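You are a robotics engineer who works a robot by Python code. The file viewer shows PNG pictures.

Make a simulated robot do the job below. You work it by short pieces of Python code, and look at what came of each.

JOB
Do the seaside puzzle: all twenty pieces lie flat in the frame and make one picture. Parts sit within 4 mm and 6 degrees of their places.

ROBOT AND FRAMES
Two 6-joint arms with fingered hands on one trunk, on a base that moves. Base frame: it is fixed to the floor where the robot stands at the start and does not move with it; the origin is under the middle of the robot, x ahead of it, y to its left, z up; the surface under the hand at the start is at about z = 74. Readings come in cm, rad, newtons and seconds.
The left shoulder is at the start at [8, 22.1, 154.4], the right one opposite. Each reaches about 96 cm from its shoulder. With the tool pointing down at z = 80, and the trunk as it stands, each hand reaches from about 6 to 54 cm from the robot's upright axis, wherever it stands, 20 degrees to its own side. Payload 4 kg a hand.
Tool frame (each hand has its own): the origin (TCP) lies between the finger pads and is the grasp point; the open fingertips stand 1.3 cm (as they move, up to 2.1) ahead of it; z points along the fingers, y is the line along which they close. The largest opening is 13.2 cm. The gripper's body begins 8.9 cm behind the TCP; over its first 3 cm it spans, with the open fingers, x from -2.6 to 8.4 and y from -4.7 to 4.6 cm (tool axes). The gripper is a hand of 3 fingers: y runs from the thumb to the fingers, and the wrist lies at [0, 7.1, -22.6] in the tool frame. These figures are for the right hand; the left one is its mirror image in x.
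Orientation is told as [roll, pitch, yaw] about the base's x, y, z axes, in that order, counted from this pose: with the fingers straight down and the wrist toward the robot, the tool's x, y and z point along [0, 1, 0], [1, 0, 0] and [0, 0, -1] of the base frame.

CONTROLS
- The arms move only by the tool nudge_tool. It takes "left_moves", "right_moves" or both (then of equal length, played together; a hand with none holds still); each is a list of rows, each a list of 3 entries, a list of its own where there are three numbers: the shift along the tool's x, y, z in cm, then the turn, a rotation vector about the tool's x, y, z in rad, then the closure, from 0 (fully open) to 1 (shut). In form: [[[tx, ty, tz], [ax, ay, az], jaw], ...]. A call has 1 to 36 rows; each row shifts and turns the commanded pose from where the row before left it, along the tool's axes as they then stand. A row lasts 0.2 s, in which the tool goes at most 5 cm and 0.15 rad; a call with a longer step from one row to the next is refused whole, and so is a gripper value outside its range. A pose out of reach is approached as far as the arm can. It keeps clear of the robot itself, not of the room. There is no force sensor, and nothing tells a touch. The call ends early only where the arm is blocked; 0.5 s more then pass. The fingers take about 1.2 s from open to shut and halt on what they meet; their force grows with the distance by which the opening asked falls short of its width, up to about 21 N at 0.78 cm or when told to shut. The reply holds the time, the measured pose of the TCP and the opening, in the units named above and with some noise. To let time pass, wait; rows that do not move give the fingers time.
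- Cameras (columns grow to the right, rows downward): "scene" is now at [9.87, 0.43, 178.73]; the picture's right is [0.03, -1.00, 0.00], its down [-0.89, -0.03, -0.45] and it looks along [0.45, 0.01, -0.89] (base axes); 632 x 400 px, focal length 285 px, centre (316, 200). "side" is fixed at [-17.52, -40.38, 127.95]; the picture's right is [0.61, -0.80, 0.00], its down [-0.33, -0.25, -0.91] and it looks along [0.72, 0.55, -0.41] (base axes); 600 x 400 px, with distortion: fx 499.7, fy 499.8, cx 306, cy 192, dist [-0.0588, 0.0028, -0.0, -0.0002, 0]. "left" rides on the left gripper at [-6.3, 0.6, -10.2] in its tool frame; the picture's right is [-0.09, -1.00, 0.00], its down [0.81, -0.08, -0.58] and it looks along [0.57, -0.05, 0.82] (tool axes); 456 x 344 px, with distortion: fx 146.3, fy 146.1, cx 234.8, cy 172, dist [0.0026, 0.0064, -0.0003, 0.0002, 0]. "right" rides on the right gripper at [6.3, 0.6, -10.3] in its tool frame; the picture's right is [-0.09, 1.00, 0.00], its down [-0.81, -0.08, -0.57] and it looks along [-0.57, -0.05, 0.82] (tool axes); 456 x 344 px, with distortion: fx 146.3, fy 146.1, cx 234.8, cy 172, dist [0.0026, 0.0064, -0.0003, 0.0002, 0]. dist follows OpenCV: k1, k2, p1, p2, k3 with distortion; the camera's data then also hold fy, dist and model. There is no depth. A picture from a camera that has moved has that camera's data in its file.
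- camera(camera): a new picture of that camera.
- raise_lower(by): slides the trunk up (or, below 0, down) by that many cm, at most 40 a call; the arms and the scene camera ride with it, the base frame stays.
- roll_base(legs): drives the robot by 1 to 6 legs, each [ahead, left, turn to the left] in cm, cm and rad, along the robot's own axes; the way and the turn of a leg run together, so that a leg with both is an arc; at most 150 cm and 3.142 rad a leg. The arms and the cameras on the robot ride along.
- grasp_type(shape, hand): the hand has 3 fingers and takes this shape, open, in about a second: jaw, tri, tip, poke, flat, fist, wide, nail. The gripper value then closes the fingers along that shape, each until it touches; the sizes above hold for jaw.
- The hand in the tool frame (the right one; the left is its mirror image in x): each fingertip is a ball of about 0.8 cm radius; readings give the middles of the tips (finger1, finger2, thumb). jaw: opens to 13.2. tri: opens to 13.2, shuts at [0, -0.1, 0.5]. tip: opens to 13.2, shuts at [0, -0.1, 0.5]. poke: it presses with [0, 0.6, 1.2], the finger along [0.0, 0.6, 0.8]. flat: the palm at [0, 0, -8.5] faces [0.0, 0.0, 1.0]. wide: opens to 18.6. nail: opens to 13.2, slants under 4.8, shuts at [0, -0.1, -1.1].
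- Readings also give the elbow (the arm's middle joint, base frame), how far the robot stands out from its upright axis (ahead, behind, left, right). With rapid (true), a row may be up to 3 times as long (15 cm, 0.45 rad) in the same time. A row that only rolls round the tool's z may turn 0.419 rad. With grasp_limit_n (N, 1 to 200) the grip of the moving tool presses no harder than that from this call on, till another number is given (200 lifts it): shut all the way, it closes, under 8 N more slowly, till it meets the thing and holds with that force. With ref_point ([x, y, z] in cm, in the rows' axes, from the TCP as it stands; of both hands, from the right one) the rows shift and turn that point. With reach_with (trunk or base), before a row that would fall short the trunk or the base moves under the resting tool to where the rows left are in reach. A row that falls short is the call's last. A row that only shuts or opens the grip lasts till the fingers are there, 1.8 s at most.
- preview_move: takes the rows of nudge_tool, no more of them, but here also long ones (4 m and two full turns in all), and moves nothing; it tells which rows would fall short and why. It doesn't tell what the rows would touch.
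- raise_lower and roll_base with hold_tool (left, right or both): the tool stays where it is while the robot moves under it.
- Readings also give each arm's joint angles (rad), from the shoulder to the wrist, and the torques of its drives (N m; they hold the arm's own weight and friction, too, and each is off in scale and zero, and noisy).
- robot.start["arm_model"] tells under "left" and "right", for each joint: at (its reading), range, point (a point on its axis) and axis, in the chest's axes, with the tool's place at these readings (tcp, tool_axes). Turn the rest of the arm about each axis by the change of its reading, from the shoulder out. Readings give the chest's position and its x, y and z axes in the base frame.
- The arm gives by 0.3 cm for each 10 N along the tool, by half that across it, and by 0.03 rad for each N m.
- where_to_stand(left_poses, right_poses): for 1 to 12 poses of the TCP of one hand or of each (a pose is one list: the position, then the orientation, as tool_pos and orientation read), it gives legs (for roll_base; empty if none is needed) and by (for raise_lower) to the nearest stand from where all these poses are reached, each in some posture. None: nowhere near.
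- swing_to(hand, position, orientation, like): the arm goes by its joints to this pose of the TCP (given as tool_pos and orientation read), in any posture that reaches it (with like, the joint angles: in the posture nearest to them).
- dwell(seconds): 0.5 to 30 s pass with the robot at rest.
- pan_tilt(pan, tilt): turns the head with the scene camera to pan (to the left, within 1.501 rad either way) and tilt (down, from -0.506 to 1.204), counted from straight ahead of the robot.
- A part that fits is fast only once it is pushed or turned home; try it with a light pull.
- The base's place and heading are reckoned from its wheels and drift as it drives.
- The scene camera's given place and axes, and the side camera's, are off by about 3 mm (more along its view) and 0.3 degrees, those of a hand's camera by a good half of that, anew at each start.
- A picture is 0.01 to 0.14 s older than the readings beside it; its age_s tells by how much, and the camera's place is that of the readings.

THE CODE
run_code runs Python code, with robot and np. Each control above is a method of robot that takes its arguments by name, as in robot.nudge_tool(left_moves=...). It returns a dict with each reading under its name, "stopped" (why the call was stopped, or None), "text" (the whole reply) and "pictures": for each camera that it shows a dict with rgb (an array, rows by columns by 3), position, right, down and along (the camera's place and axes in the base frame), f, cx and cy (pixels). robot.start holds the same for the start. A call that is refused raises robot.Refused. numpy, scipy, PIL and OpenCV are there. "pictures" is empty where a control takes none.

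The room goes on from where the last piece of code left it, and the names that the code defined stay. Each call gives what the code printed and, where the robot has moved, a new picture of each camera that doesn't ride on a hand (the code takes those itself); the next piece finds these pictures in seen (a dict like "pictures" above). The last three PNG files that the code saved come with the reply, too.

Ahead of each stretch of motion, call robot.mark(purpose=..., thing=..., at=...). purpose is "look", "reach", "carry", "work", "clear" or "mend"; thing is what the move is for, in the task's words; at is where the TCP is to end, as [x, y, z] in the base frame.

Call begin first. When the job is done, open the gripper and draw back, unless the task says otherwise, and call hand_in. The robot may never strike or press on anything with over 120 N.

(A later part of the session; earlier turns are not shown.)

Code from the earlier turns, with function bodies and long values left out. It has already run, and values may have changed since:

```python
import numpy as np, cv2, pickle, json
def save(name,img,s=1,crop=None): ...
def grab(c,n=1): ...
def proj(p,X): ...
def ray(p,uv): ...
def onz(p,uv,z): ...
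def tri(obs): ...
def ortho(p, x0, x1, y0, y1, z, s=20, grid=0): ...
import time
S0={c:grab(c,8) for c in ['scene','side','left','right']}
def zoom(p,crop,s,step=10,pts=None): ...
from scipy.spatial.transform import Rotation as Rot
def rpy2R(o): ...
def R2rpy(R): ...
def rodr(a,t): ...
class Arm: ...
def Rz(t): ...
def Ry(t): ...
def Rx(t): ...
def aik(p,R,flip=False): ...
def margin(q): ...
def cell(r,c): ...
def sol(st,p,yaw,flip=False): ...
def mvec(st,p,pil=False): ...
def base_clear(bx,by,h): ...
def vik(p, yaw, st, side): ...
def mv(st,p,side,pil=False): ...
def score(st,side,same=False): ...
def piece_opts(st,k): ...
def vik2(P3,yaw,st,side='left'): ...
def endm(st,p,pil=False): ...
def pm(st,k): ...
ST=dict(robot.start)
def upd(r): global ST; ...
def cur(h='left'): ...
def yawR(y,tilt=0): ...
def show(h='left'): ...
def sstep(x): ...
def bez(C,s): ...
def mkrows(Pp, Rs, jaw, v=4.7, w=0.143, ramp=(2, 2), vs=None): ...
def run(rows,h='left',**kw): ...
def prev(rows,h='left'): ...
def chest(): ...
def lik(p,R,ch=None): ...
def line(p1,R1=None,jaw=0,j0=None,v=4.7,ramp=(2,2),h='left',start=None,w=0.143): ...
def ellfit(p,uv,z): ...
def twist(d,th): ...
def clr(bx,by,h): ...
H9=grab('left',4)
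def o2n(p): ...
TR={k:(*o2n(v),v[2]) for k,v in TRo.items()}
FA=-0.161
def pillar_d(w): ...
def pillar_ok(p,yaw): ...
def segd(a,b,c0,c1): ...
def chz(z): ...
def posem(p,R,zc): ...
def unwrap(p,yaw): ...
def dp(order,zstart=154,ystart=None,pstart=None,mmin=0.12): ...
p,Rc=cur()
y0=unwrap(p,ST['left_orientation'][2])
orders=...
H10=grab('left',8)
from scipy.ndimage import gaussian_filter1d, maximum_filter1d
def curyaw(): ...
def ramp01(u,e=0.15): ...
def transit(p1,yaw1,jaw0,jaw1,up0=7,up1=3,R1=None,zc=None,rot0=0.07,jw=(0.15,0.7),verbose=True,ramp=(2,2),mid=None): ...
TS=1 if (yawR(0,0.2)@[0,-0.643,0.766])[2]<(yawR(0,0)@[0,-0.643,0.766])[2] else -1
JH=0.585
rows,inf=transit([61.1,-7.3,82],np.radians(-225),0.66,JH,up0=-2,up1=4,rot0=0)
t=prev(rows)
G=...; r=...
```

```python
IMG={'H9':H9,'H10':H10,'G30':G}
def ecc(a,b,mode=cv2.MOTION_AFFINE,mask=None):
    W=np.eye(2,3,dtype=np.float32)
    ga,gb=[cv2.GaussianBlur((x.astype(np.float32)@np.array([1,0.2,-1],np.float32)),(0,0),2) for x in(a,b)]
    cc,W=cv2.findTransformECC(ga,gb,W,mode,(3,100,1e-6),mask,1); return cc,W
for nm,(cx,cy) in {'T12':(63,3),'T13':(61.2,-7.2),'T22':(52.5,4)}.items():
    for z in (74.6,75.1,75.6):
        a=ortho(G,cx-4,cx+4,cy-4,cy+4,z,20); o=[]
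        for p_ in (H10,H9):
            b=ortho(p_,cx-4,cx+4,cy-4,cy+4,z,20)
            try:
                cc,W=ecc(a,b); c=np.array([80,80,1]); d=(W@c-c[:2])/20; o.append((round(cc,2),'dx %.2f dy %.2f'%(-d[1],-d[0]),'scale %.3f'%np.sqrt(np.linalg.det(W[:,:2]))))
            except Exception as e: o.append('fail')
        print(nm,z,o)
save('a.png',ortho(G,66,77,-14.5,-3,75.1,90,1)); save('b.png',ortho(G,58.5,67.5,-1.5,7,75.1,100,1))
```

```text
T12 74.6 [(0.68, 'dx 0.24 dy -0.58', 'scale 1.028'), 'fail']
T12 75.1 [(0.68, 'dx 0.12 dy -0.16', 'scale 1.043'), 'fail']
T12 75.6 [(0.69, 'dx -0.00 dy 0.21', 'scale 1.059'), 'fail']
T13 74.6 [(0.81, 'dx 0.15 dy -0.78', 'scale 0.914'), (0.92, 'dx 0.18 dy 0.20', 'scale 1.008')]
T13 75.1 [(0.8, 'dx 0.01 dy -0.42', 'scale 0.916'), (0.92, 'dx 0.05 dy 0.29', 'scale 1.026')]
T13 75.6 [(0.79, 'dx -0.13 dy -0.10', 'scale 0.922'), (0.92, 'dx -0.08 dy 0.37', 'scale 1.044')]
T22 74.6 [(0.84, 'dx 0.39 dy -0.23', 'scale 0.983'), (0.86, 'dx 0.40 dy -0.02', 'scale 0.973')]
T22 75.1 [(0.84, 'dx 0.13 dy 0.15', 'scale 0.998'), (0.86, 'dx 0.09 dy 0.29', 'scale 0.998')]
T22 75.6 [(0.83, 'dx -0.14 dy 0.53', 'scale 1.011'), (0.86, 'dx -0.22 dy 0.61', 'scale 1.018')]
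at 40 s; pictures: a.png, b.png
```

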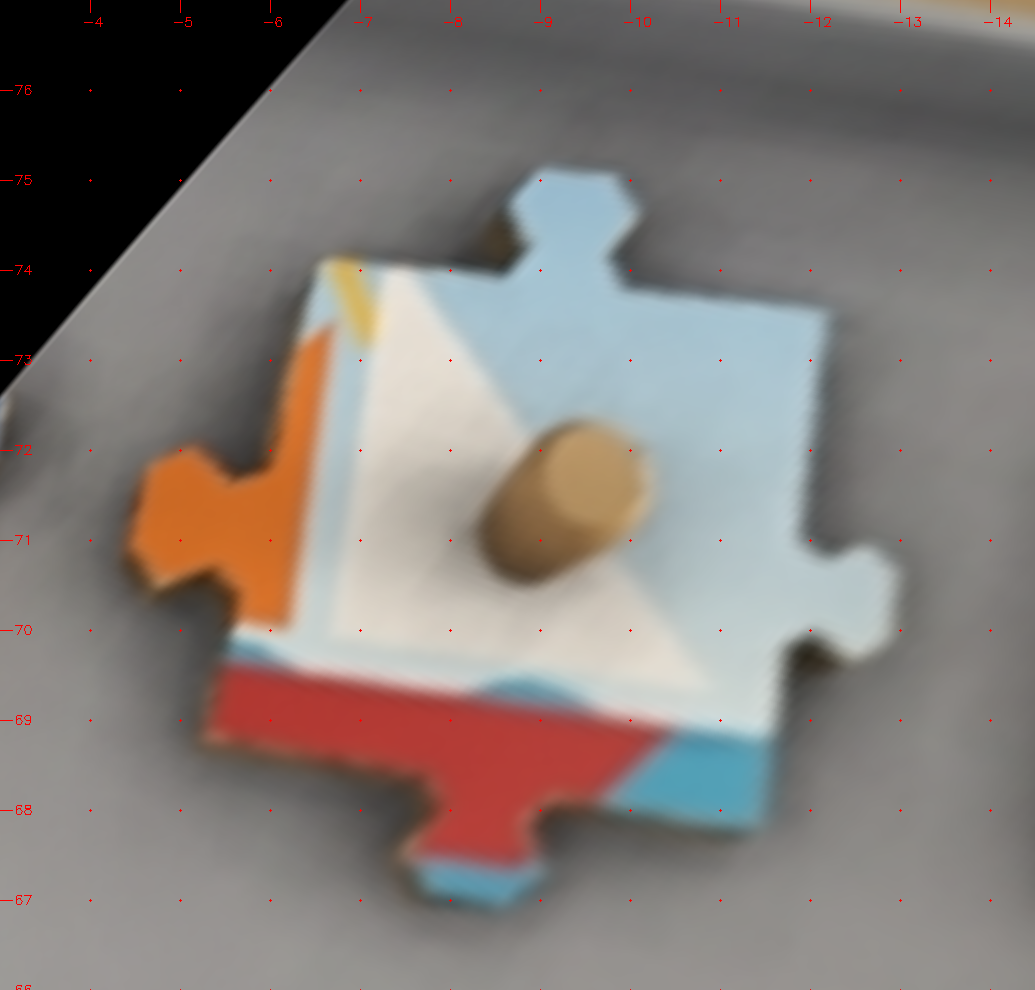

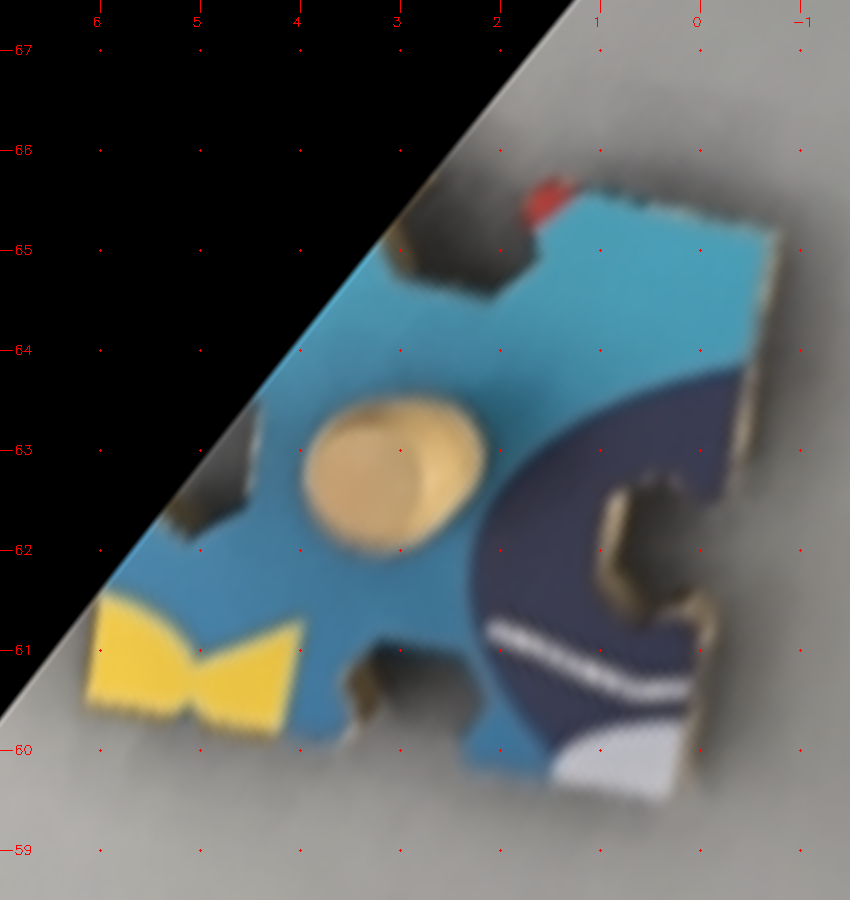

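```python
src=r'''
import scipy.sparse as sp
from scipy.sparse.linalg import spsolve
from scipy.special import ndtr
KEYS=[(r,c) for r in range(4) for c in range(5)]
def cen(k): return np.array([(1.5-k[0])*5.75,(2-k[1])*6.1]) if k!='F' else np.zeros(2)
EDG=[('h',i,j) for i in (1,2,3) for j in range(5)]+[('v',i,j) for i in range(4) for j in (1,2,3,4)]
# geometry vector
GI={}; _g=[]; _s=[]
def _add(n,v,s): GI[n]=len(_g); _g.append(v); _s.append(s)
_add('W',30.3,2);_add('H',22.9,2);_add('gap',0.06,0.3)
for n,v in zip(['w0','w1','h1','w2','h2','w3','h3'],[0.66,0.48,0.3,0.77,0.72,0.44,1.2]): _add(n,v,0.2 if n!='h3' else 0.05)
for i in range(5):
    for j in range(6):
        if 0<i<4: _add(('a',i,j),0,0.6)
        if 0<j<5: _add(('b',i,j),0,0.6)
for e in EDG: _add(('t',e),0.5,0.1); _add(('s',e),1,0.1); _add(('k',e),0,0.02); _add(('q',e),1,0.015)
_add('FW',30.6,1);_add('FH',23.1,1);_add('rim',2.2,0.5);_add('hr',0.8,0.3);_add('zt',75.15,0.5);_add('zf',75.7,0.5);_add('zp',0.0,0.5)
G0=np.array(_g,float); GS=np.array(_s,float)
def verts(g):
    V=np.zeros((5,6,2))
    for i in range(5):
        for j in range(6):
            V[i,j]=[g[GI['H']]*(0.5-i/4)+(g[GI[('a',i,j)]] if 0<i<4 else 0),g[GI['W']]*(0.5-j/5)+(g[GI[('b',i,j)]] if 0<j<5 else 0)]
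    return V
def edgepts(g,V,e):
    ty,i,j=e; A=V[i,j]; B=V[i,j+1] if ty=='h' else V[i+1,j]
    d=B-A; L=np.hypot(*d); d=d/L; n=np.array([-d[1],d[0]])   # h: n=+a ; v: n=-b
    if ty=='h': sg=1 if (i+j)%2==0 else -1
    else: sg=-1 if (i+j)%2==0 else 1
    w0,w1,h1,w2,h2,w3,h3=g[3:10]; s=g[GI[('s',e)]]
    x=np.array([-w0,-w1,-w2,-w3,w3,w2,w1,w0])*s*g[GI[('q',e)]]; y=np.array([0,h1,h2,h3,h3,h2,h1,0])*s
    x=x+y*g[GI[('k',e)]]+g[GI[('t',e)]]*L
    return A+x[:,None]*d+(sg*y)[:,None]*n
def polys(g):
    V=verts(g); E={e:edgepts(g,V,e) for e in EDG}; out={}; Z=np.zeros((0,2))
    for r,c in KEYS:   # CCW seen from above: TL -> BL -> BR -> TR
        out[(r,c)]=[np.vstack([V[r,c],E.get(('v',r,c),Z)]),np.vstack([V[r+1,c],E.get(('h',r+1,c),Z)]),np.vstack([V[r+1,c+1],E.get(('v',r,c+1),Z)[::-1]]),np.vstack([V[r,c+1],E.get(('h',r,c),Z)[::-1]])]
    return out
def segs(g):
    P=[];Q=[]
    for k,sd_ in polys(g).items():
        X=np.vstack(sd_)-cen(k); P.append(X); Q.append(np.roll(X,-1,0))
    a,b,w=g[GI['FH']]/2,g[GI['FW']]/2,g[GI['rim']]
    X=np.array([[a,b],[-a,b],[-a,-b],[a,-b]]); P.append(np.roll(X,-1,0)); Q.append(X)     # inner: normal points into the bed
    X=X+w*np.sign(X); P.append(X); Q.append(np.roll(X,-1,0))
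    return np.vstack(P),np.vstack(Q)
SEG={};SSIDE=[];_n=0
for k,sd_ in polys(G0).items():
    m=sum(len(x) for x in sd_); SEG[k]=np.arange(_n,_n+m); _n+=m
    for si,x in enumerate(sd_): SSIDE+=[si]*len(x)      # 0 left,1 bottom,2 right,3 top
SEG['F']=np.arange(_n,_n+8); SSIDE=np.array(SSIDE+[0,1,2,3,4,5,6,7]); NFS=_n
NB=[(0,-1),(1,0),(0,1),(-1,0)]
def outline(g,k,off=None):
    P,Q=segs(g); P=P[SEG[k]];Q=Q[SEG[k]]; d=Q-P; d/=np.linalg.norm(d,axis=1)[:,None]; n=np.c_[d[:,1],-d[:,0]]; n0=np.roll(n,1,0)
    off=-g[GI['gap']]/2 if off is None else off
    return P+off*(n+n0)/(1+(n*n0).sum(1))[:,None]
'''
open('geo.py','w').write(src); exec(src)
D9={(0,0):([(246,116),(383,142),(355,268),(218,243)],[(388,218),(285,286)]),(2,4):([(474,147),(600,181),(569,307),(439,287)],[(432,202),(528,140),(613,258)]),
(3,3):([(676,187),(817,214),(798,340),(669,328)],[(648,250),(748,177),(830,275)]),(1,2):([(211,333),(343,345),(312,487),(188,470)],[(268,352),(313,417),(252,465),(213,396)]),
(1,0):([(428,382),(556,395),(543,508),(405,501)],[(487,402),(469,488),(432,436)]),(2,1):([(643,403),(782,430),(758,561),(625,542)],[(712,438),(756,503),(706,542),(650,482)]),
(0,2):([(174,546),(308,582),(277,698),(146,675)],[(243,537),(321,648),(128,617)]),(3,2):([(387,590),(513,602),(507,731),(380,722)],[(398,664),(439,714),(497,657)]),
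(2,0):([(597,646),(735,648),(735,795),(608,790)],[(657,628),(572,712),(660,812)]),(0,1):([(118,800),(252,802),(234,927),(108,924)],[(125,874),(169,909),(231,862)]),
(2,3):([(357,800),(474,813),(472,958),(340,938)],[(413,820),(453,888),(399,932),(369,869)]),(3,4):([(587,835),(703,850),(673,1000),(556,972)],[(581,910),(628,972)])}
DR={(1,1):([(675,233),(834,243),(818,411),(642,387)],[(752,200),(858,336),(728,440),(615,318)]),(0,3):([(949,268),(1122,278),(1107,445),(935,426)],[(1032,288),(1093,366),(1013,412)]),
(3,0):([(623,521),(795,527),(792,678),(611,679)],[(636,607),(690,660)]),(3,1):([(905,545),(1097,574),(1067,727),(896,706)],[(866,625),(1114,660),(972,748)]),
(1,4):([(587,800),(764,813),(745,966),(583,946)],[(660,822),(604,879),(676,938)]),(2,2):([(885,826),(1032,844),(1033,1004),(869,1003)],[(956,803),(1064,918),(962,1033),(844,925)]),
(1,3):([(560,1075),(721,1100),(718,1241),(535,1235)],[(641,1048),(756,1175),(626,1281),(514,1150)]),(0,4):([(843,1102),(1022,1131),(996,1294),(820,1275)],[(799,1180),(895,1317)])}
DG={}
for k,(c,t) in D9.items(): DG[k]=[np.array([[85-r/22,35-u/22] for u,r in x]) for x in (c,t)]
for k,(c,t) in DR.items(): DG[k]=[np.array([o2n([85-r/28-0.3,20-u/28]) for u,r in x]) for x in (c,t)]
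from scipy.optimize import least_squares
def R2(t): return Rz(t)[:2,:2]
vi=[i for n,i in GI.items() if n in('W','H') or (isinstance(n,tuple) and n[0] in 'ab')]
def f0(x):
    g=G0.copy(); g[vi]=x[:len(vi)]; V=verts(g); ps=x[len(vi):].reshape(20,3); out=[(g[vi]-G0[vi])*0.02]
    for n,(r,c) in enumerate(KEYS):
        C=np.array([V[r,c],V[r,c+1],V[r+1,c+1],V[r+1,c]])-cen((r,c))   # TL TR BR BL
        C=np.roll(C,TR[(r,c)][2]//90,0)
        out.append((C@R2(ps[n,2]).T+ps[n,:2]-DG[(r,c)][0]).ravel())
    return np.concatenate(out)
x0=np.r_[G0[vi],np.array([[*DG[k][0].mean(0),FA-np.radians(TR[k][2])] for k in KEYS]).ravel()]
so=least_squares(f0,x0); g=G0.copy(); g[vi]=so.x[:len(vi)]; PS0={k:so.x[len(vi):].reshape(20,3)[n] for n,k in enumerate(KEYS)}
res=f0(so.x)[len(vi):].reshape(20,8); print('corner rms',np.sqrt((res**2).mean(1)).round(2)); print(g[:2])
V=verts(g); tt={e:[] for e in EDG}
for k in KEYS:
    r,c=k
    for q in (DG[k][1]-PS0[k][:2])@R2(PS0[k][2])+cen(k):
        best=None
        for e in [('h',r,c),('h',r+1,c),('v',r,c),('v',r,c+1)]:
            if e not in tt: continue
            A=V[e[1],e[2]];B=V[e[1],e[2]+1] if e[0]=='h' else V[e[1]+1,e[2]]
            dd=np.linalg.norm((A+B)/2-q)
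            if best is None or dd<best[0]: best=(dd,e,(q-A)@(B-A)/((B-A)@(B-A)))
        tt[best[1]].append(best[2])
print({e:np.round(v,2).tolist() for e,v in tt.items()})
for e in EDG: g[GI[('t',e)]]=np.mean(tt[e])
print(V.round(2)[...,0]);print(V.round(2)[...,1])
```

```text
corner rms [0.05 0.07 0.06 0.03 0.03 0.04 0.03 0.03 0.06 0.06 0.05 0.06 0.03 0.04
 0.07 0.06 0.05 0.06 0.08 0.1 ]
[30.95922908 23.17338069]
{('h', 1, 0): [0.52, 0.55], ('h', 1, 1): [0.48, 0.47], ('h', 1, 2): [0.54, 0.53], ('h', 1, 3): [0.46, 0.47], ('h', 1, 4): [0.45, 0.42], ('h', 2, 0): [0.52, 0.58], ('h', 2, 1): [0.52, 0.54], ('h', 2, 2): [0.45, 0.42], ('h', 2, 3): [0.51, 0.52], ('h', 2, 4): [0.55, 0.55], ('h', 3, 0): [0.57, 0.57], ('h', 3, 1): [0.59, 0.53], ('h', 3, 2): [0.53, 0.54], ('h', 3, 3): [0.48, 0.48], ('h', 3, 4): [0.44, 0.47], ('v', 0, 1): [0.57, 0.59], ('v', 0, 2): [0.49, 0.5], ('v', 0, 3): [0.4, 0.44], ('v', 0, 4): [0.48, 0.48], ('v', 1, 1): [0.56, 0.61], ('v', 1, 2): [0.54, 0.56], ('v', 1, 3): [0.5, 0.5], ('v', 1, 4): [0.52, 0.54], ('v', 2, 1): [0.56, 0.56], ('v', 2, 2): [0.57, 0.57], ('v', 2, 3): [0.46, 0.5], ('v', 2, 4): [0.57, 0.61], ('v', 3, 1): [0.46, 0.48], ('v', 3, 2): [0.49, 0.57], ('v', 3, 3): [0.45, 0.45], ('v', 3, 4): [0.46, 0.58]}
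[[ 11.59  11.59  11.59  11.59  11.59  11.59]
 [  5.63   5.85   6.11   5.51   5.33   5.58]
 [  0.49   0.32   0.16  -0.19   0.18  -0.1 ]
 [ -6.17  -6.08  -5.79  -5.43  -5.86  -6.24]
 [-11.59 -11.59 -11.59 -11.59 -11.59 -11.59]]
[[ 15.48   8.99   2.81  -3.3   -9.   -15.48]
 [ 15.48   9.12   3.37  -3.14  -9.12 -15.48]
 [ 15.48   9.68   3.28  -3.    -9.54 -15.48]
 [ 15.48   9.19   3.11  -2.64  -9.03 -15.48]
 [ 15.48   9.43   2.61  -3.    -8.76 -15.48]]
at 40 s; pictures: none, as the robot has not moved
```

```python
src2=r'''
IM={}; INST={}; MEAS={}; MNT=np.zeros(6); THK=0.8; SIG=1.0
def rv(v): return Rot.from_rotvec(v).as_matrix()
def addimg(name,p,insts,old=False,tips=None,mnt=True,sig=None,st=None):
    Rc=np.array([p['right'],p['down'],p['along']]).T; U,_,Vt=np.linalg.svd(Rc); Rc=U@Vt; pos=np.array(p['position'],float)
    s=np.array([.08,.08,.06,.003,.003,.003])
    if old: pos=np.r_[o2n(pos),pos[2]]; Rc=Rz(np.radians(-2.8))@Rc; s=np.array([.6,.6,.15,.004,.004,.012])
    if not mnt: s=np.array([.6,.6,.25,.005,.005,.012])
    IM[name]=dict(p=p,R=Rc,pos=pos,d=np.zeros(6),s=s,insts=list(insts),tips=tips,mnt=mnt,sig=sig or SIG,f32=p['f32'].astype(np.float32),st=st)
def campose(im,d=None,m=None):
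    d=im['d'] if d is None else d; m=(MNT if m is None else m)*im['mnt']
    return rv(d[3:])@im['R']@rv(m[3:]),im['pos']+im['R']@m[:3]+d[:3]
def campic(name):
    im=IM[name]; Rc,pos=campose(im); q=dict(im['p']); q.update(position=pos,right=Rc[:,0],down=Rc[:,1],along=Rc[:,2]); return q
# instance: x=[x,y,dz,rx,ry,yaw]; kind tray / frame / bed (world) or hand (in tool axes turned so that z is up, via the camera)
CT=np.array([-6.3,0.6,-10.2]); RCT=None
FLIP=np.array([[0,1,0],[1,0,0],[0,0,-1.]])
def addinst(name,k,kind,x,s=None,x0=None):
    if s is None: s=[5,5,.005,.0005,.0005,1] if kind!='hand' else [1,1,.3,.04,.04,1]
    INST[name]=dict(k=k,kind=kind,x=np.array(x,float),x0=np.array(x if x0 is None else x0,float),s=np.array(s,float))
def instpose(I,x=None,gg=None):
    x=I['x'] if x is None else x; gg=g if gg is None else gg
    z={'tray':gg[GI['zt']],'frame':gg[GI['zf']],'bed':gg[GI['zf']]+gg[GI['zp']],'hand':0}[I['kind']]
    return rv([x[3],x[4],0])@Rz(x[5]),np.array([x[0],x[1],z+x[2]])
def cam_in_obj(im,I,d=None,x=None,m=None,gg=None):
    Ro,to=instpose(I,x,gg)
    if I['kind']=='hand':
        m=MNT if m is None else m
        Rc=FLIP@RCT@rv(m[3:]); pc=FLIP@(CT+RCT@m[:3])
    else: Rc,pc=campose(im,d,m)
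    return Ro.T@Rc,Ro.T@(pc-to)
def objpic(imn,inn):
    Rc,pc=cam_in_obj(IM[imn],INST[inn]); q=dict(IM[imn]['p']); q.update(position=pc,right=Rc[:,0],down=Rc[:,1],along=Rc[:,2]); return q
def toolpic(p):
    q=dict(p); Rc=RCT@rv(MNT[3:]); q.update(position=CT+RCT@MNT[:3],right=Rc[:,0],down=Rc[:,1],along=Rc[:,2]); return q
KN={k:np.zeros(2) for k in KEYS}
def fingermask(im):
    M=np.zeros(im['f32'].shape[:2],np.uint8)
    if im['tips'] is None: return M
    if isinstance(im['tips'],str): M[126:,:175]=1; M[126:,305:]=1; M[250:]=1; return M
    q=toolpic(im['p']); T=np.array(im['tips'])
    for i,t in enumerate(T):
        if i<2:
            a=np.clip((7.4-t[1])/6,0,1); j1=t+[0,0.9+1.1*a,-2.3+0.8*a]; j2=np.array([t[0],min(j1[1]+0.2+0.7*a,7),j1[2]-3.1]); j3=np.array([t[0],3,-9])
        else:
            a=np.clip((7.4+t[1])/6,0,1); j1=t+[0,-0.5-0.8*a,-2.4+0.3*a]; j2=np.array([0,j1[1]-0.7-0.8*a,j1[2]-2.7]); j3=np.array([0,-3,-9])
        for A,B,r0,r1 in((t,j1,0.95,1.2),(j1,j2,1.2,1.5),(j2,j3,1.4,1.5)):
            for u in np.linspace(0,1,9):
                X=A+(B-A)*u; dd=(X-q['position'])@q['along']; uv=proj(q,X)
                cv2.circle(M,(int(uv[0]),int(uv[1])),int((r0+(r1-r0)*u)*146/dd*1.08+2),1,-1)
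    M[255:]=1; return M
def drawsolid(M,q,X2,z0,z1,val=1):
    a=proj(q,np.c_[X2,np.full(len(X2),z0)]); b=proj(q,np.c_[X2,np.full(len(X2),z1)])
    if ((np.c_[X2,np.full(len(X2),z1)]-q['position'])@q['along']).min()<2 or np.abs(a).max()>3000: return
    for i in range(len(X2)):
        cv2.fillConvexPoly(M,np.round([a[i-1],a[i],b[i],b[i-1]]).astype(np.int32),val)
    cv2.fillPoly(M,[np.round(a).astype(np.int32)],val); cv2.fillPoly(M,[np.round(b).astype(np.int32)],val)
_c=np.linspace(0,2*np.pi,13)[:-1]; CIRC=np.c_[np.cos(_c),np.sin(_c)]
def masks(imn):
    im=IM[imn]; M=fingermask(im); Hm=np.zeros_like(M)
    for n in im['insts']:
        I=INST[n]
        if I['k']=='F': continue
        q=objpic(imn,n); drawsolid(M,q,KN[I['k']]+0.72*CIRC,0,2.1)
        if I['kind']=='hand': drawsolid(Hm,q,outline(g,I['k'],0.15),-THK,0)
    if 'xmask' in im: M|=im['xmask']
    k=np.ones((3,3),np.uint8); return cv2.dilate(M,k),cv2.dilate(Hm,k)
SIDEC=np.array([1,0.8,0.56])
def measure(imn,rng=1.5,only=None):
    im=IM[imn]; M,Hm=masks(imn); P,Q=segs(g); out=[]; h,w=M.shape; sg=im['sig']
    placed={INST[n]['k'] for n in im['insts'] if INST[n]['kind']=='bed'}
    tau=np.arange(-2.8-rng*0.5,2.81+rng*0.5,0.25); t0s=np.arange(-rng,rng+.01,0.125)
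    for n in im['insts']:
        if only is not None and n not in only: continue
        I=INST[n]; k=I['k']; q=objpic(imn,n); C=q['position']; MM=M if I['kind']=='hand' else M|Hm
        for si in SEG[k]:
            A,B=P[si],Q[si]; L=np.hypot(*(B-A)); e=(B-A)/L; nn=np.array([e[1],-e[0]]); side=SSIDE[si]
            if I['kind']=='bed':
                nb=(k[0]+NB[side][0],k[1]+NB[side][1])
                if nb in placed or nb not in KN: continue
            if k=='F': m_=int((L-1.5)/1.5); fs=0.75+(np.arange(m_)+.5)*(L-1.5)/m_; hs=0.6; off=0
            elif L>1.3: m_=max(1,int((L-0.5)/0.7)); fs=0.28+(np.arange(m_)+.5)*(L-0.56)/m_; hs=(L-0.56)/m_/2; off=-g[2]/2
            else: fs=[L/2]; hs=L*0.17; off=-g[2]/2
            for f in fs:
                X=A+e*f+nn*off; dz=0; facing=nn@(C[:2]-X)
                if k=='F':
                    if side<4:
                        r_=int(np.clip((g[1]/2-X[0])/g[1]*4,0,3)); c_=int(np.clip((g[0]/2-X[1])/g[0]*5,0,4))
                        near={(int(np.clip((g[1]/2-X[0]-u*e[0])/g[1]*4,0,3)),int(np.clip((g[0]/2-X[1]-u*e[1])/g[0]*5,0,4))) for u in(-1.5,0,1.5)}
                        if near&placed: continue
                    if side==5 and abs(X[1])<8 or side==1 and abs(X[1])<8 and False: continue
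                    if facing>0:
                        if side>=4: continue
                        dz=-g[GI['hr']]
                X3=np.r_[X,dz]
                if (X3-C)@q['along']<3: continue
                u3=proj(q,[X3,X3+0.05*np.r_[e,0],X3+0.05*np.r_[nn,0]]); u0=u3[0]
                if not(6<u0[0]<w-7 and 6<u0[1]<h-7): continue
                je=(u3[1]-u0)/0.05; jn=(u3[2]-u0)/0.05; kk=abs(je[0]*jn[1]-je[1]*jn[0])/np.hypot(*je)
                if kk<(2.2 if L>1.3 else 4.2): continue
                ne=np.array([je[1],-je[0]])/np.hypot(*je); ne*=np.sign(ne@jn)
                uu=u0+np.linspace(-hs,hs,7)[:,None,None]*je+tau[None,:,None]*ne
                if uu[...,0].min()<1 or uu[...,1].min()<1 or uu[...,0].max()>w-2 or uu[...,1].max()>h-2: continue
                if MM[np.round(uu[::3,::4,1]).astype(int),np.round(uu[::3,::4,0]).astype(int)].any(): continue
                pr=cv2.remap(im['f32'],uu[...,0].astype(np.float32),uu[...,1].astype(np.float32),cv2.INTER_CUBIC).mean(0)
                ws=0 if k=='F' else max(0,THK*facing/(C[2]+THK)*kk)
                a1=ndtr((tau[None]-t0s[:,None])/sg); a2=ndtr((tau[None]-t0s[:,None]-ws)/sg); T=len(tau)
                wt=np.exp(-0.5*((tau[None]-t0s[:,None]*0.5)/2.6)**2)
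                D=np.zeros((len(t0s),T,3,8))
                for ch in range(3): D[:,:,ch,ch]=1-a1; D[:,:,ch,3+ch]=a2; D[:,:,ch,6]=(a1-a2)*SIDEC[ch]; D[:,:,ch,7]=a2*(tau[None]-t0s[:,None]-ws)
                D=(D*wt[...,None,None]).reshape(len(t0s),-1,8); y=(pr[None]*wt[...,None]).reshape(len(t0s),-1)
                lam=np.array([1e-5]*3+[1e-3]*3+[0.03,1.5]); mu=np.array([120]*6+[95,3.])
                N=D.transpose(0,2,1)@D+np.diag(lam); b=(D.transpose(0,2,1)@y[...,None])[...,0]+lam*mu
                co=np.linalg.solve(N,b[...,None])[...,0]; E=(((D@co[...,None])[...,0]-y)**2).sum(1)+(lam*(co-mu)**2).sum(1)
                j=E.argmin()
                if j==0 or j==len(t0s)-1: continue
                cv=(E[j-1]-2*E[j]+E[j+1])/0.125**2; t=t0s[j]+0.5*(E[j-1]-E[j+1])/(E[j-1]-2*E[j]+E[j+1])*0.125
                spx=np.sqrt((E[j]*0.35+120)/max(cv,1e-6)+(0.12 if L>1.3 else 0.2)**2+(0.2*min(ws,1.5))**2)
                if spx>1.0: continue
                out.append((n,si,dz!=0,*(u0+t*ne),spx/kk,kk,t,ws))
    if out:
        uv=np.array([o[3:5] for o in out]); p=im['p']; K=np.array([[p['f'],0,p['cx']],[0,p['fy'],p['cy']],[0,0,1]])
        nr=np.c_[cv2.undistortPoints(uv.reshape(-1,1,2),K,np.array(p['dist'],float)).reshape(-1,2),np.ones(len(uv))]
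    for n in im['insts']:
        if only is not None and n not in only: continue
        ix=[i for i,o in enumerate(out) if o[0]==n]
        if ix: MEAS[(imn,n)]=dict(si=np.array([out[i][1] for i in ix]),bot=np.array([out[i][2] for i in ix]),ray=nr[ix],uv=uv[ix],sig=np.array([out[i][5] for i in ix]),kk=np.array([out[i][6] for i in ix]),ws=np.array([out[i][8] for i in ix]))
        else: MEAS.pop((imn,n),None)
    return len(out)
def solve(imgs=None,insts=None,geo=True,mnt=False,it=4,pairs=None,verbose=False,cov=False):
    global g,MNT
    prs=[k for k in MEAS if (pairs is None or k in pairs)] if (geo or pairs is not None) else [k for k in MEAS if (imgs is None or k[0] in imgs) or (insts is None or k[1] in insts)]
    imgs=sorted({k[0] for k in prs}) if imgs is None else list(imgs); insts=sorted({k[1] for k in prs}) if insts is None else list(insts)
    ng=len(g) if geo else 0; oi={n:ng+6*i for i,n in enumerate(imgs)}; on={n:ng+6*len(imgs)+6*i for i,n in enumerate(insts)}; om=ng+6*(len(imgs)+len(insts)); NP=om+6*mnt
    for iter_ in range(it):
        P,Q=segs(g); Hs=np.zeros((NP,NP)); bs=np.zeros(NP); allr=[]
        if geo:
            dP=np.zeros((len(g),)+P.shape);dQ=dP.copy()
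            for i in range(len(g)):
                g2=g.copy(); g2[i]+=1e-4; a,b=segs(g2); dP[i]=(a-P)/1e-4; dQ[i]=(b-Q)/1e-4
        for (a,b) in prs:
            m=MEAS[(a,b)]; im=IM[a]; I=INST[b]; Rc,C=cam_in_obj(im,I); si=m['si']; dz=-g[GI['hr']]*m['bot']
            D=m['ray']@Rc.T; lam=(dz-C[2])/D[:,2]; X=C+D*lam[:,None]; E=Q[si]-P[si]; L=np.hypot(*E.T); e=E/L[:,None]; nn=np.c_[e[:,1],-e[:,0]]
            isp=I['k']!='F'; r=((X[:,:2]-P[si])*nn).sum(1)+isp*g[2]/2; m['r']=r
            N3=np.c_[nn,-(nn*D[:,:2]).sum(1)/D[:,2]]     # dr = N3 . (dC + lam dD)
            cols=[];Js=[]
            def dd(**kw):
                R2_,C2=cam_in_obj(im,I,**kw); return (N3*((C2-C)+lam[:,None]*(m['ray']@(R2_-Rc).T))).sum(1)/1e-5
            E6=np.eye(6)*1e-5
            if a in oi and I['kind']!='hand':
                for j in range(6): cols.append(oi[a]+j); Js.append(dd(d=im['d']+E6[j]))
            if b in on:
                for j in range(6): cols.append(on[b]+j); Js.append(dd(x=I['x']+E6[j]))
            if mnt and im['mnt']:
                for j in range(6): cols.append(om+j); Js.append(dd(m=MNT+E6[j]))
            if geo:
                f=((X[:,:2]-P[si])*e).sum(1)/L
                Jg=-((dP[:,si]*(1-f)[None,:,None]+dQ[:,si]*f[None,:,None])*nn[None]).sum(2); Jg[2]+=0.5*isp; Jg[GI['hr']]+=N3[:,2]*m['bot']
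                for nm in {'tray':['zt'],'frame':['zf'],'bed':['zf','zp'],'hand':[]}[I['kind']]: Jg[GI[nm]]-=N3[:,2]
                for j in np.nonzero(np.abs(Jg).max(1)>1e-9)[0]: cols.append(j); Js.append(Jg[j])
            z=r/m['sig']; allr.append(z)
            if not cols: continue
            wt=1/m['sig']**2/(1+(z/(2.0 if iter_ else 4))**2)*0.3; J=np.array(Js).T; cols=np.array(cols)
            Hs[np.ix_(cols,cols)]+=J.T@(J*wt[:,None]); bs[cols]-=J.T@(wt*r)
        pv=np.zeros(NP);ps=np.ones(NP)
        if geo: pv[:ng]=g-G0; ps[:ng]=GS
        for n,o in oi.items(): pv[o:o+6]=IM[n]['d']; ps[o:o+6]=IM[n]['s']
        for n,o in on.items(): pv[o:o+6]=INST[n]['x']-INST[n]['x0']; ps[o:o+6]=INST[n]['s']
        if mnt: pv[om:]=MNT; ps[om:]=[.12,.12,.18,.003,.003,.003]
        Hs[np.diag_indices(NP)]+=1/ps**2; bs-=pv/ps**2
        dx=np.linalg.solve(Hs,bs)
        if geo: g=g+dx[:ng]
        for n,o in oi.items(): IM[n]['d']=IM[n]['d']+dx[o:o+6]
        for n,o in on.items(): INST[n]['x']=INST[n]['x']+dx[o:o+6]
        if mnt: MNT=MNT+dx[om:]
    z=np.concatenate(allr)
    if verbose: print('n',len(z),'median |z| %.2f'%np.median(np.abs(z)),'last step %.4f'%np.abs(dx).max())
    if cov:
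        sd_=np.sqrt(np.diag(np.linalg.inv(Hs))); return dict(g=sd_[:ng],**{n:sd_[o:o+6] for n,o in {**oi,**on}.items()})
def overlay(imn,inn,half=5.2,s=60,others=True,ctr=(0,0),pts=True):
    q=objpic(imn,inn); x1,y1=ctr[0]+half,ctr[1]+half; out=ortho(q,ctr[0]-half,x1,ctr[1]-half,y1,0.,s).copy()
    f=lambda X: np.round((np.c_[(y1-X[:,1])*s,(x1-X[:,0])*s]-0.5)*16).astype(np.int32)
    P,Q=segs(g)
    for n in (IM[imn]['insts'] if others else [inn]):
        k=INST[n]['k']; q2=objpic(imn,n)
        for X in ([P[SEG[k][:4]],P[SEG[k][4:]]] if k=='F' else [outline(g,k)]):
            X=np.vstack([np.linspace(X[i-1],X[i],12 if k=='F' else 2) for i in range(len(X))]); X3=np.c_[X,np.zeros(len(X))]
            Xc=(X3-q2['position'])@np.array([q2['right'],q2['down'],q2['along']]).T; D=Xc@np.array([q['right'],q['down'],q['along']])
            if D[:,2].max()>-0.1: continue
            Y=q['position']+D*(-q['position'][2]/D[:,2])[:,None]
            cv2.polylines(out,[f(Y)],True,(255,0,255) if n==inn else (0,255,0),1,cv2.LINE_AA,4)
        if pts and (imn,n) in MEAS:
            for u in f(onz(q,MEAS[(imn,n)]['uv'],0.)):
                if np.abs(u).max()<1e6: cv2.circle(out,(int(u[0]),int(u[1])),28,(255,0,0),-1,cv2.LINE_AA,4)
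    return out
'''
open('vis.py','w').write(src2); exec(src2)
p,Rc=cur(); print(Rc.T@(G['position']-p)); RCT=Rc.T@np.array([G['right'],G['down'],G['along']]).T; print(RCT.round(4))
U,_,Vt=np.linalg.svd(RCT); RCT=U@Vt
for k in KEYS: addinst('t%d%d'%k,k,'tray',[PS0[k][0],PS0[k][1],0,0,0,PS0[k][2]])
TRAY=['t%d%d'%k for k in KEYS]
tips45=[[-1.21,3.13,0.58],[1.13,2.98,0.56],[0.04,-3.21,0.38]]
addimg('H9',H9,TRAY,tips=tips45); addimg('H10',H10,TRAY,tips=tips45); addimg('G30',G,TRAY,tips=ST['left_fingertips'],st=dict(ST))
addimg('R0',S0['right'],TRAY,old=True,mnt=False,tips='open',sig=0.7); IM['R0']['d'][0]=-0.3
M,_=masks('G30'); v=G['rgb'].copy(); v[M>0]=v[M>0]//2+[100,0,0]; save('a.png',v,3)
t0=time.time(); print([measure(n,3) for n in IM],time.time()-t0)
save('b.png',np.hstack([overlay('G30','t30'),overlay('G30','t11')]))
```

```text
[ -6.27105675   0.54820058 -10.49527147]
[[-0.0944  0.8153  0.5714]
 [-0.9955 -0.0785 -0.0527]
 [ 0.0018 -0.5738  0.819 ]]
[288, 353, 186, 303] 1.6955764293670654
at 40 s; pictures: a.png, b.png
```

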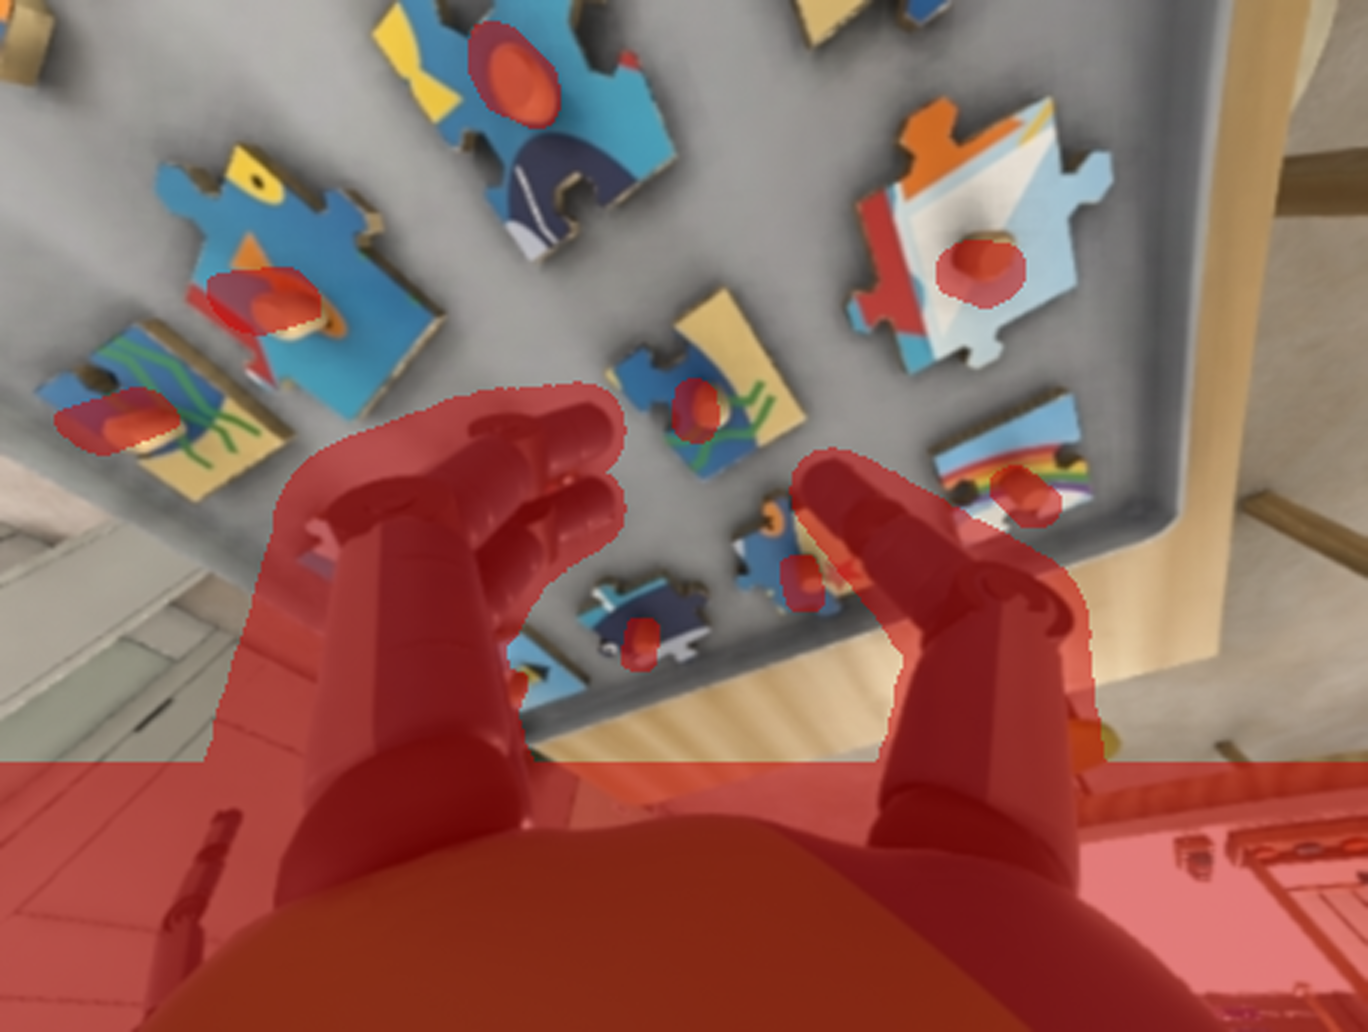

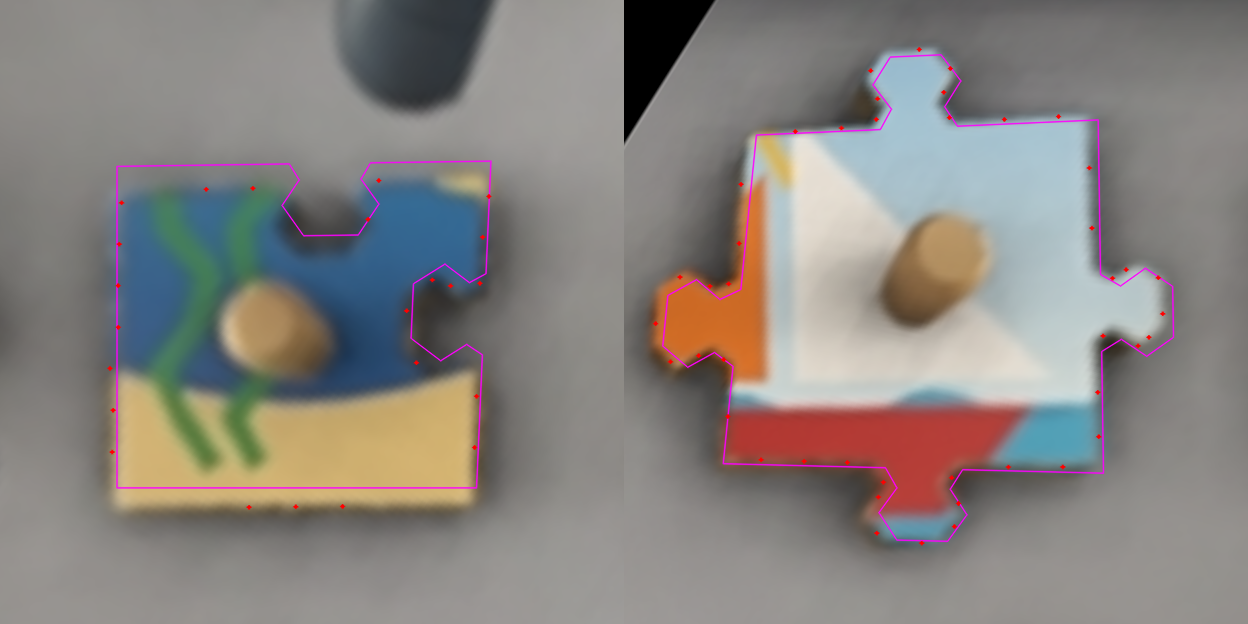

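```python
for i in range(4):
    rr=robot.camera(camera='left'); q=rr['pictures']['left']; print(q['position'],q['along'],q['age_s'],np.abs(q['rgb'].astype(float)-G['f32']).mean().round(2))
print(rr['text'],rr['taken'],G['position'])
for rng,geo in ((3.5,False),(3,False),(2,True),(1.5,True),(1.5,True),(1.2,True),(1.2,True)):
    n=[measure(a,rng) for a in IM]; sd_=solve(geo=geo,mnt=geo,verbose=True,cov=True)
def report():
    print({n:round(float(g[i]),3) for n,i in GI.items() if isinstance(n,str)}); print('mount',MNT.round(4))
report(); print({n:round(float(sd_['g'][i]),3) for n,i in GI.items() if isinstance(n,str)})
for a in IM: print(a,IM[a]['d'].round(3))
print('s',np.round([g[GI[('s',e)]] for e in EDG],2))
save('a.png',np.vstack([np.hstack([overlay('G30','t30'),overlay('G30','t11')]),np.hstack([overlay('G30','t21'),overlay('G30','t20')])]))
```

```text
[65.1  -2.25 92.27] [-0.3684 -0.4475 -0.8149] 0.094 6.57
[65.1  -2.25 92.27] [-0.3684 -0.4475 -0.8149] 0.094 3.52
[65.1  -2.25 92.27] [-0.3684 -0.4475 -0.8149] 0.094 4.21
[65.1  -2.25 92.27] [-0.3684 -0.4475 -0.8149] 0.094 2.23
taken  [65.1  -2.25 92.27]
n 1153 median |z| 0.96 last step 0.0527
n 1220 median |z| 0.84 last step 0.0048
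n 1235 median |z| 0.47 last step 0.0426
n 1208 median |z| 0.39 last step 0.0767
n 1088 median |z| 0.46 last step 0.1295
n 1211 median |z| 0.41 last step 0.0773
n 1261 median |z| 0.38 last step 0.0360
{'W': 30.762, 'H': 23.005, 'gap': 0.012, 'w0': 0.512, 'w1': 0.15, 'h1': 0.44, 'w2': 0.966, 'h2': 0.501, 'w3': 0.422, 'h3': 1.207, 'FW': 30.6, 'FH': 23.1, 'rim': 2.2, 'hr': 0.8, 'zt': 75.163, 'zf': 75.7, 'zp': 0.0}
mount [-0.0215  0.058  -0.1417 -0.0029 -0.0013 -0.0003]
{'W': 0.109, 'H': 0.084, 'gap': 0.009, 'w0': 0.055, 'w1': 0.09, 'h1': 0.064, 'w2': 0.153, 'h2': 0.06, 'w3': 0.099, 'h3': 0.023, 'FW': 1.0, 'FH': 1.0, 'rim': 0.5, 'hr': 0.3, 'zt': 0.155, 'zf': 0.5, 'zp': 0.5}
H9 [-0.014 -0.024 -0.015 -0.002  0.     0.001]
H10 [ 0.021  0.005  0.029 -0.002  0.002 -0.001]
G30 [-0.008  0.022  0.008  0.001 -0.001 -0.001]
R0 [ 0.027 -0.156 -0.371  0.     0.002  0.008]
s [1.08 1.02 1.01 1.03 1.03 0.93 1.09 0.96 1.09 1.03 0.93 0.91 1.03 0.99
 0.95 0.93 0.99 1.08 0.91 1.08 0.95 0.97 0.99 1.1  0.95 0.96 0.94 1.03
 0.98 1.02 0.96]
at 40 s; pictures: a.png
```

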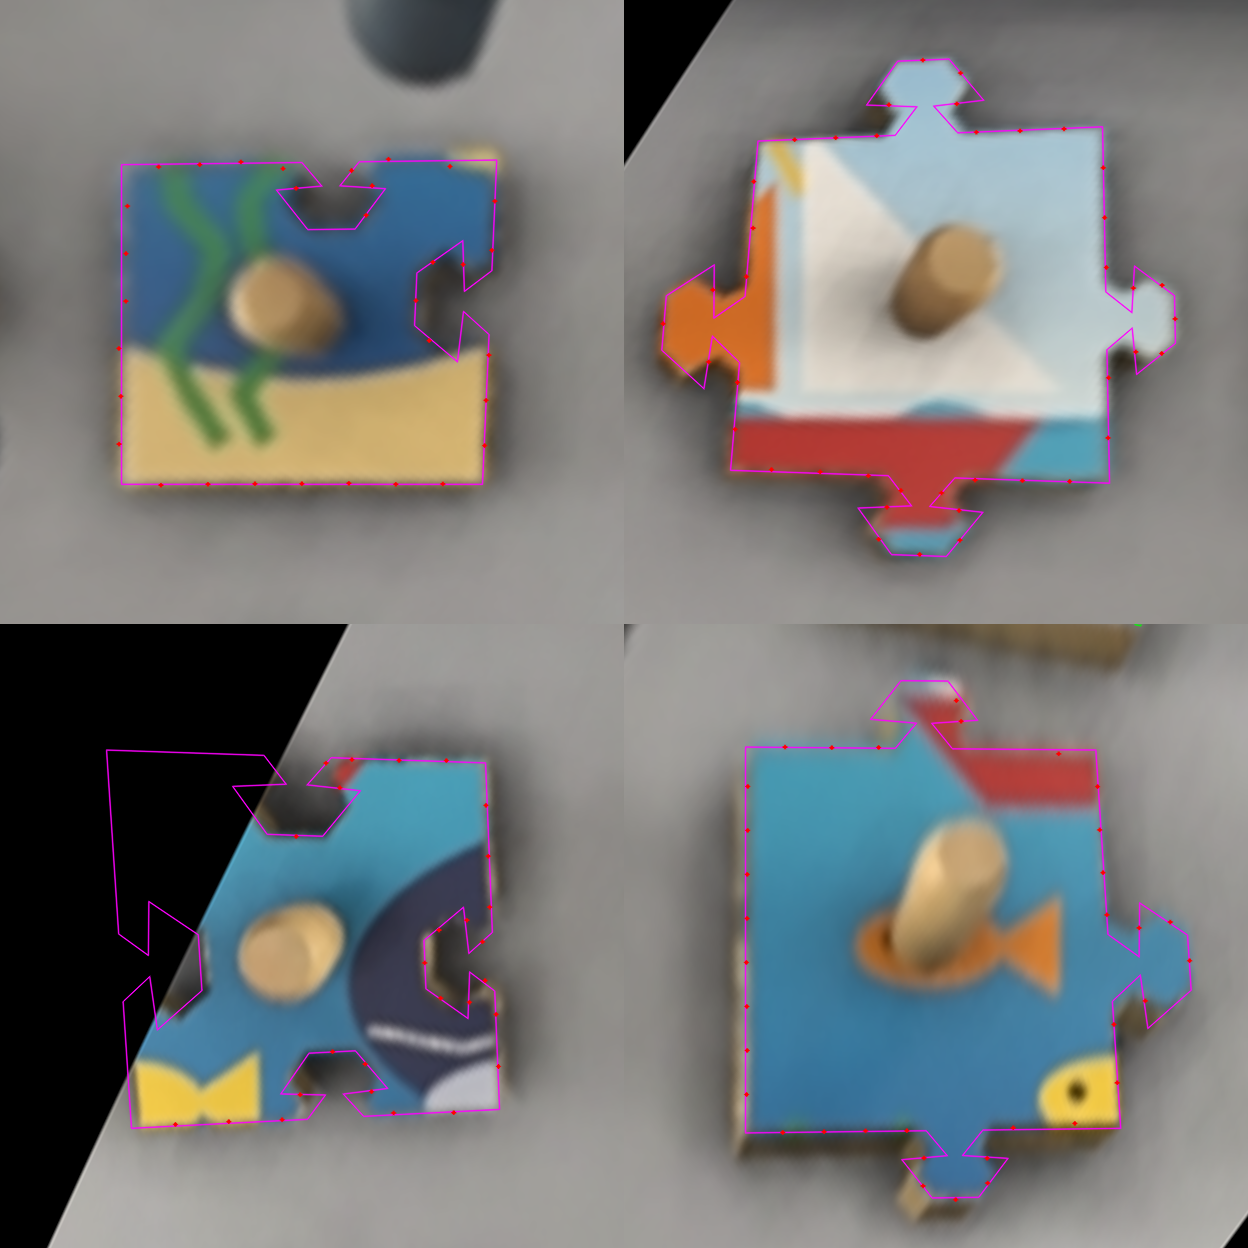

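```python
import matplotlib; matplotlib.use('Agg'); import matplotlib.pyplot as plt
def edgeprof(p,a,b,half=5):
    a=np.array(a,float);b=np.array(b,float); e=(b-a)/np.linalg.norm(b-a); n=np.array([-e[1],e[0]])
    yy,xx=np.mgrid[:344,:456]; X=np.stack([xx,yy],-1)-a; s=X@e; t=X@n; m=(s>0)&(s<np.linalg.norm(b-a))&(abs(t)<half)
    return t[m],p['f32'][m]
fig,ax=plt.subplots(2,3,figsize=(16,9)); ax=ax.ravel()
for i,(nm,a,b) in enumerate([('sand/tray',(245,102),(264,133)),('sand/tray2',(227,106),(238,97.5)),('sky/tray',(338,107),(355,97)),('blue/tray',(238,157),(249,150)),('blue/whale',(195,46.5),(208,58)),('red/sky',(297.5,70),(305,102))]):
    t,c=edgeprof(G,a,b,6)
    for ch,col in enumerate('rgb'): ax[i].plot(t,c[:,ch],col+'.',ms=4)
    ax[i].set_title(nm); ax[i].grid()
plt.savefig('a.png',dpi=85)
save('b.png',cv2.resize(G['rgb'][85:170,190:280],None,fx=12,fy=12,interpolation=cv2.INTER_NEAREST))
```

```text
Traceback (most recent call last):
  File "code40", line 2, in <module>
    import matplotlib; matplotlib.use('Agg'); import matplotlib.pyplot as plt
    ^^^^^^^^^^^^^^^^^
ModuleNotFoundError: No module named 'matplotlib'
at 40 s; pictures: none, as the robot has not moved
```

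```python
def edgeprof(p,a,b,half=5):
    a=np.array(a,float);b=np.array(b,float); e=(b-a)/np.linalg.norm(b-a); n=np.array([-e[1],e[0]])
    yy,xx=np.mgrid[:344,:456]; X=np.stack([xx,yy],-1)-a; s=X@e; t=X@n; m=(s>0)&(s<np.linalg.norm(b-a))&(abs(t)<half)
    return t[m],p['f32'][m]
pan=[]
for i,(nm,a,b) in enumerate([('sand/tray',(245,102),(264,133)),('sand/tray2',(227,106),(238,97.5)),('sky/tray',(338,107),(355,97)),('blue/tray',(238,157),(249,150)),('blue/whale',(195,46.5),(208,58)),('red/sky',(297.5,70),(305,102))]):
    t,c=edgeprof(G,a,b,6); im=np.full((400,480,3),255,np.uint8)
    for u in range(-6,7): cv2.line(im,(240+u*40,0),(240+u*40,400),(220,220,220),1)
    for u in range(0,255,50): cv2.line(im,(0,int(400-u*1.55)),(480,int(400-u*1.55)),(220,220,220),1)
    for ch,col in enumerate([(255,0,0),(0,160,0),(0,0,255)]):
        for x,y in zip(t,c[:,ch]): cv2.circle(im,(int(240+x*40),int(400-y*1.55)),2,col,-1)
    cv2.putText(im,nm,(5,15),0,0.5,(0,0,0),1); pan.append(im)
save('a.png',np.vstack([np.hstack(pan[:3]),np.hstack(pan[3:])]))
save('b.png',cv2.resize(G['rgb'][85:170,190:280],None,fx=11,fy=11,interpolation=cv2.INTER_NEAREST))
```

```text
at 40 s; pictures: a.png, b.png
```

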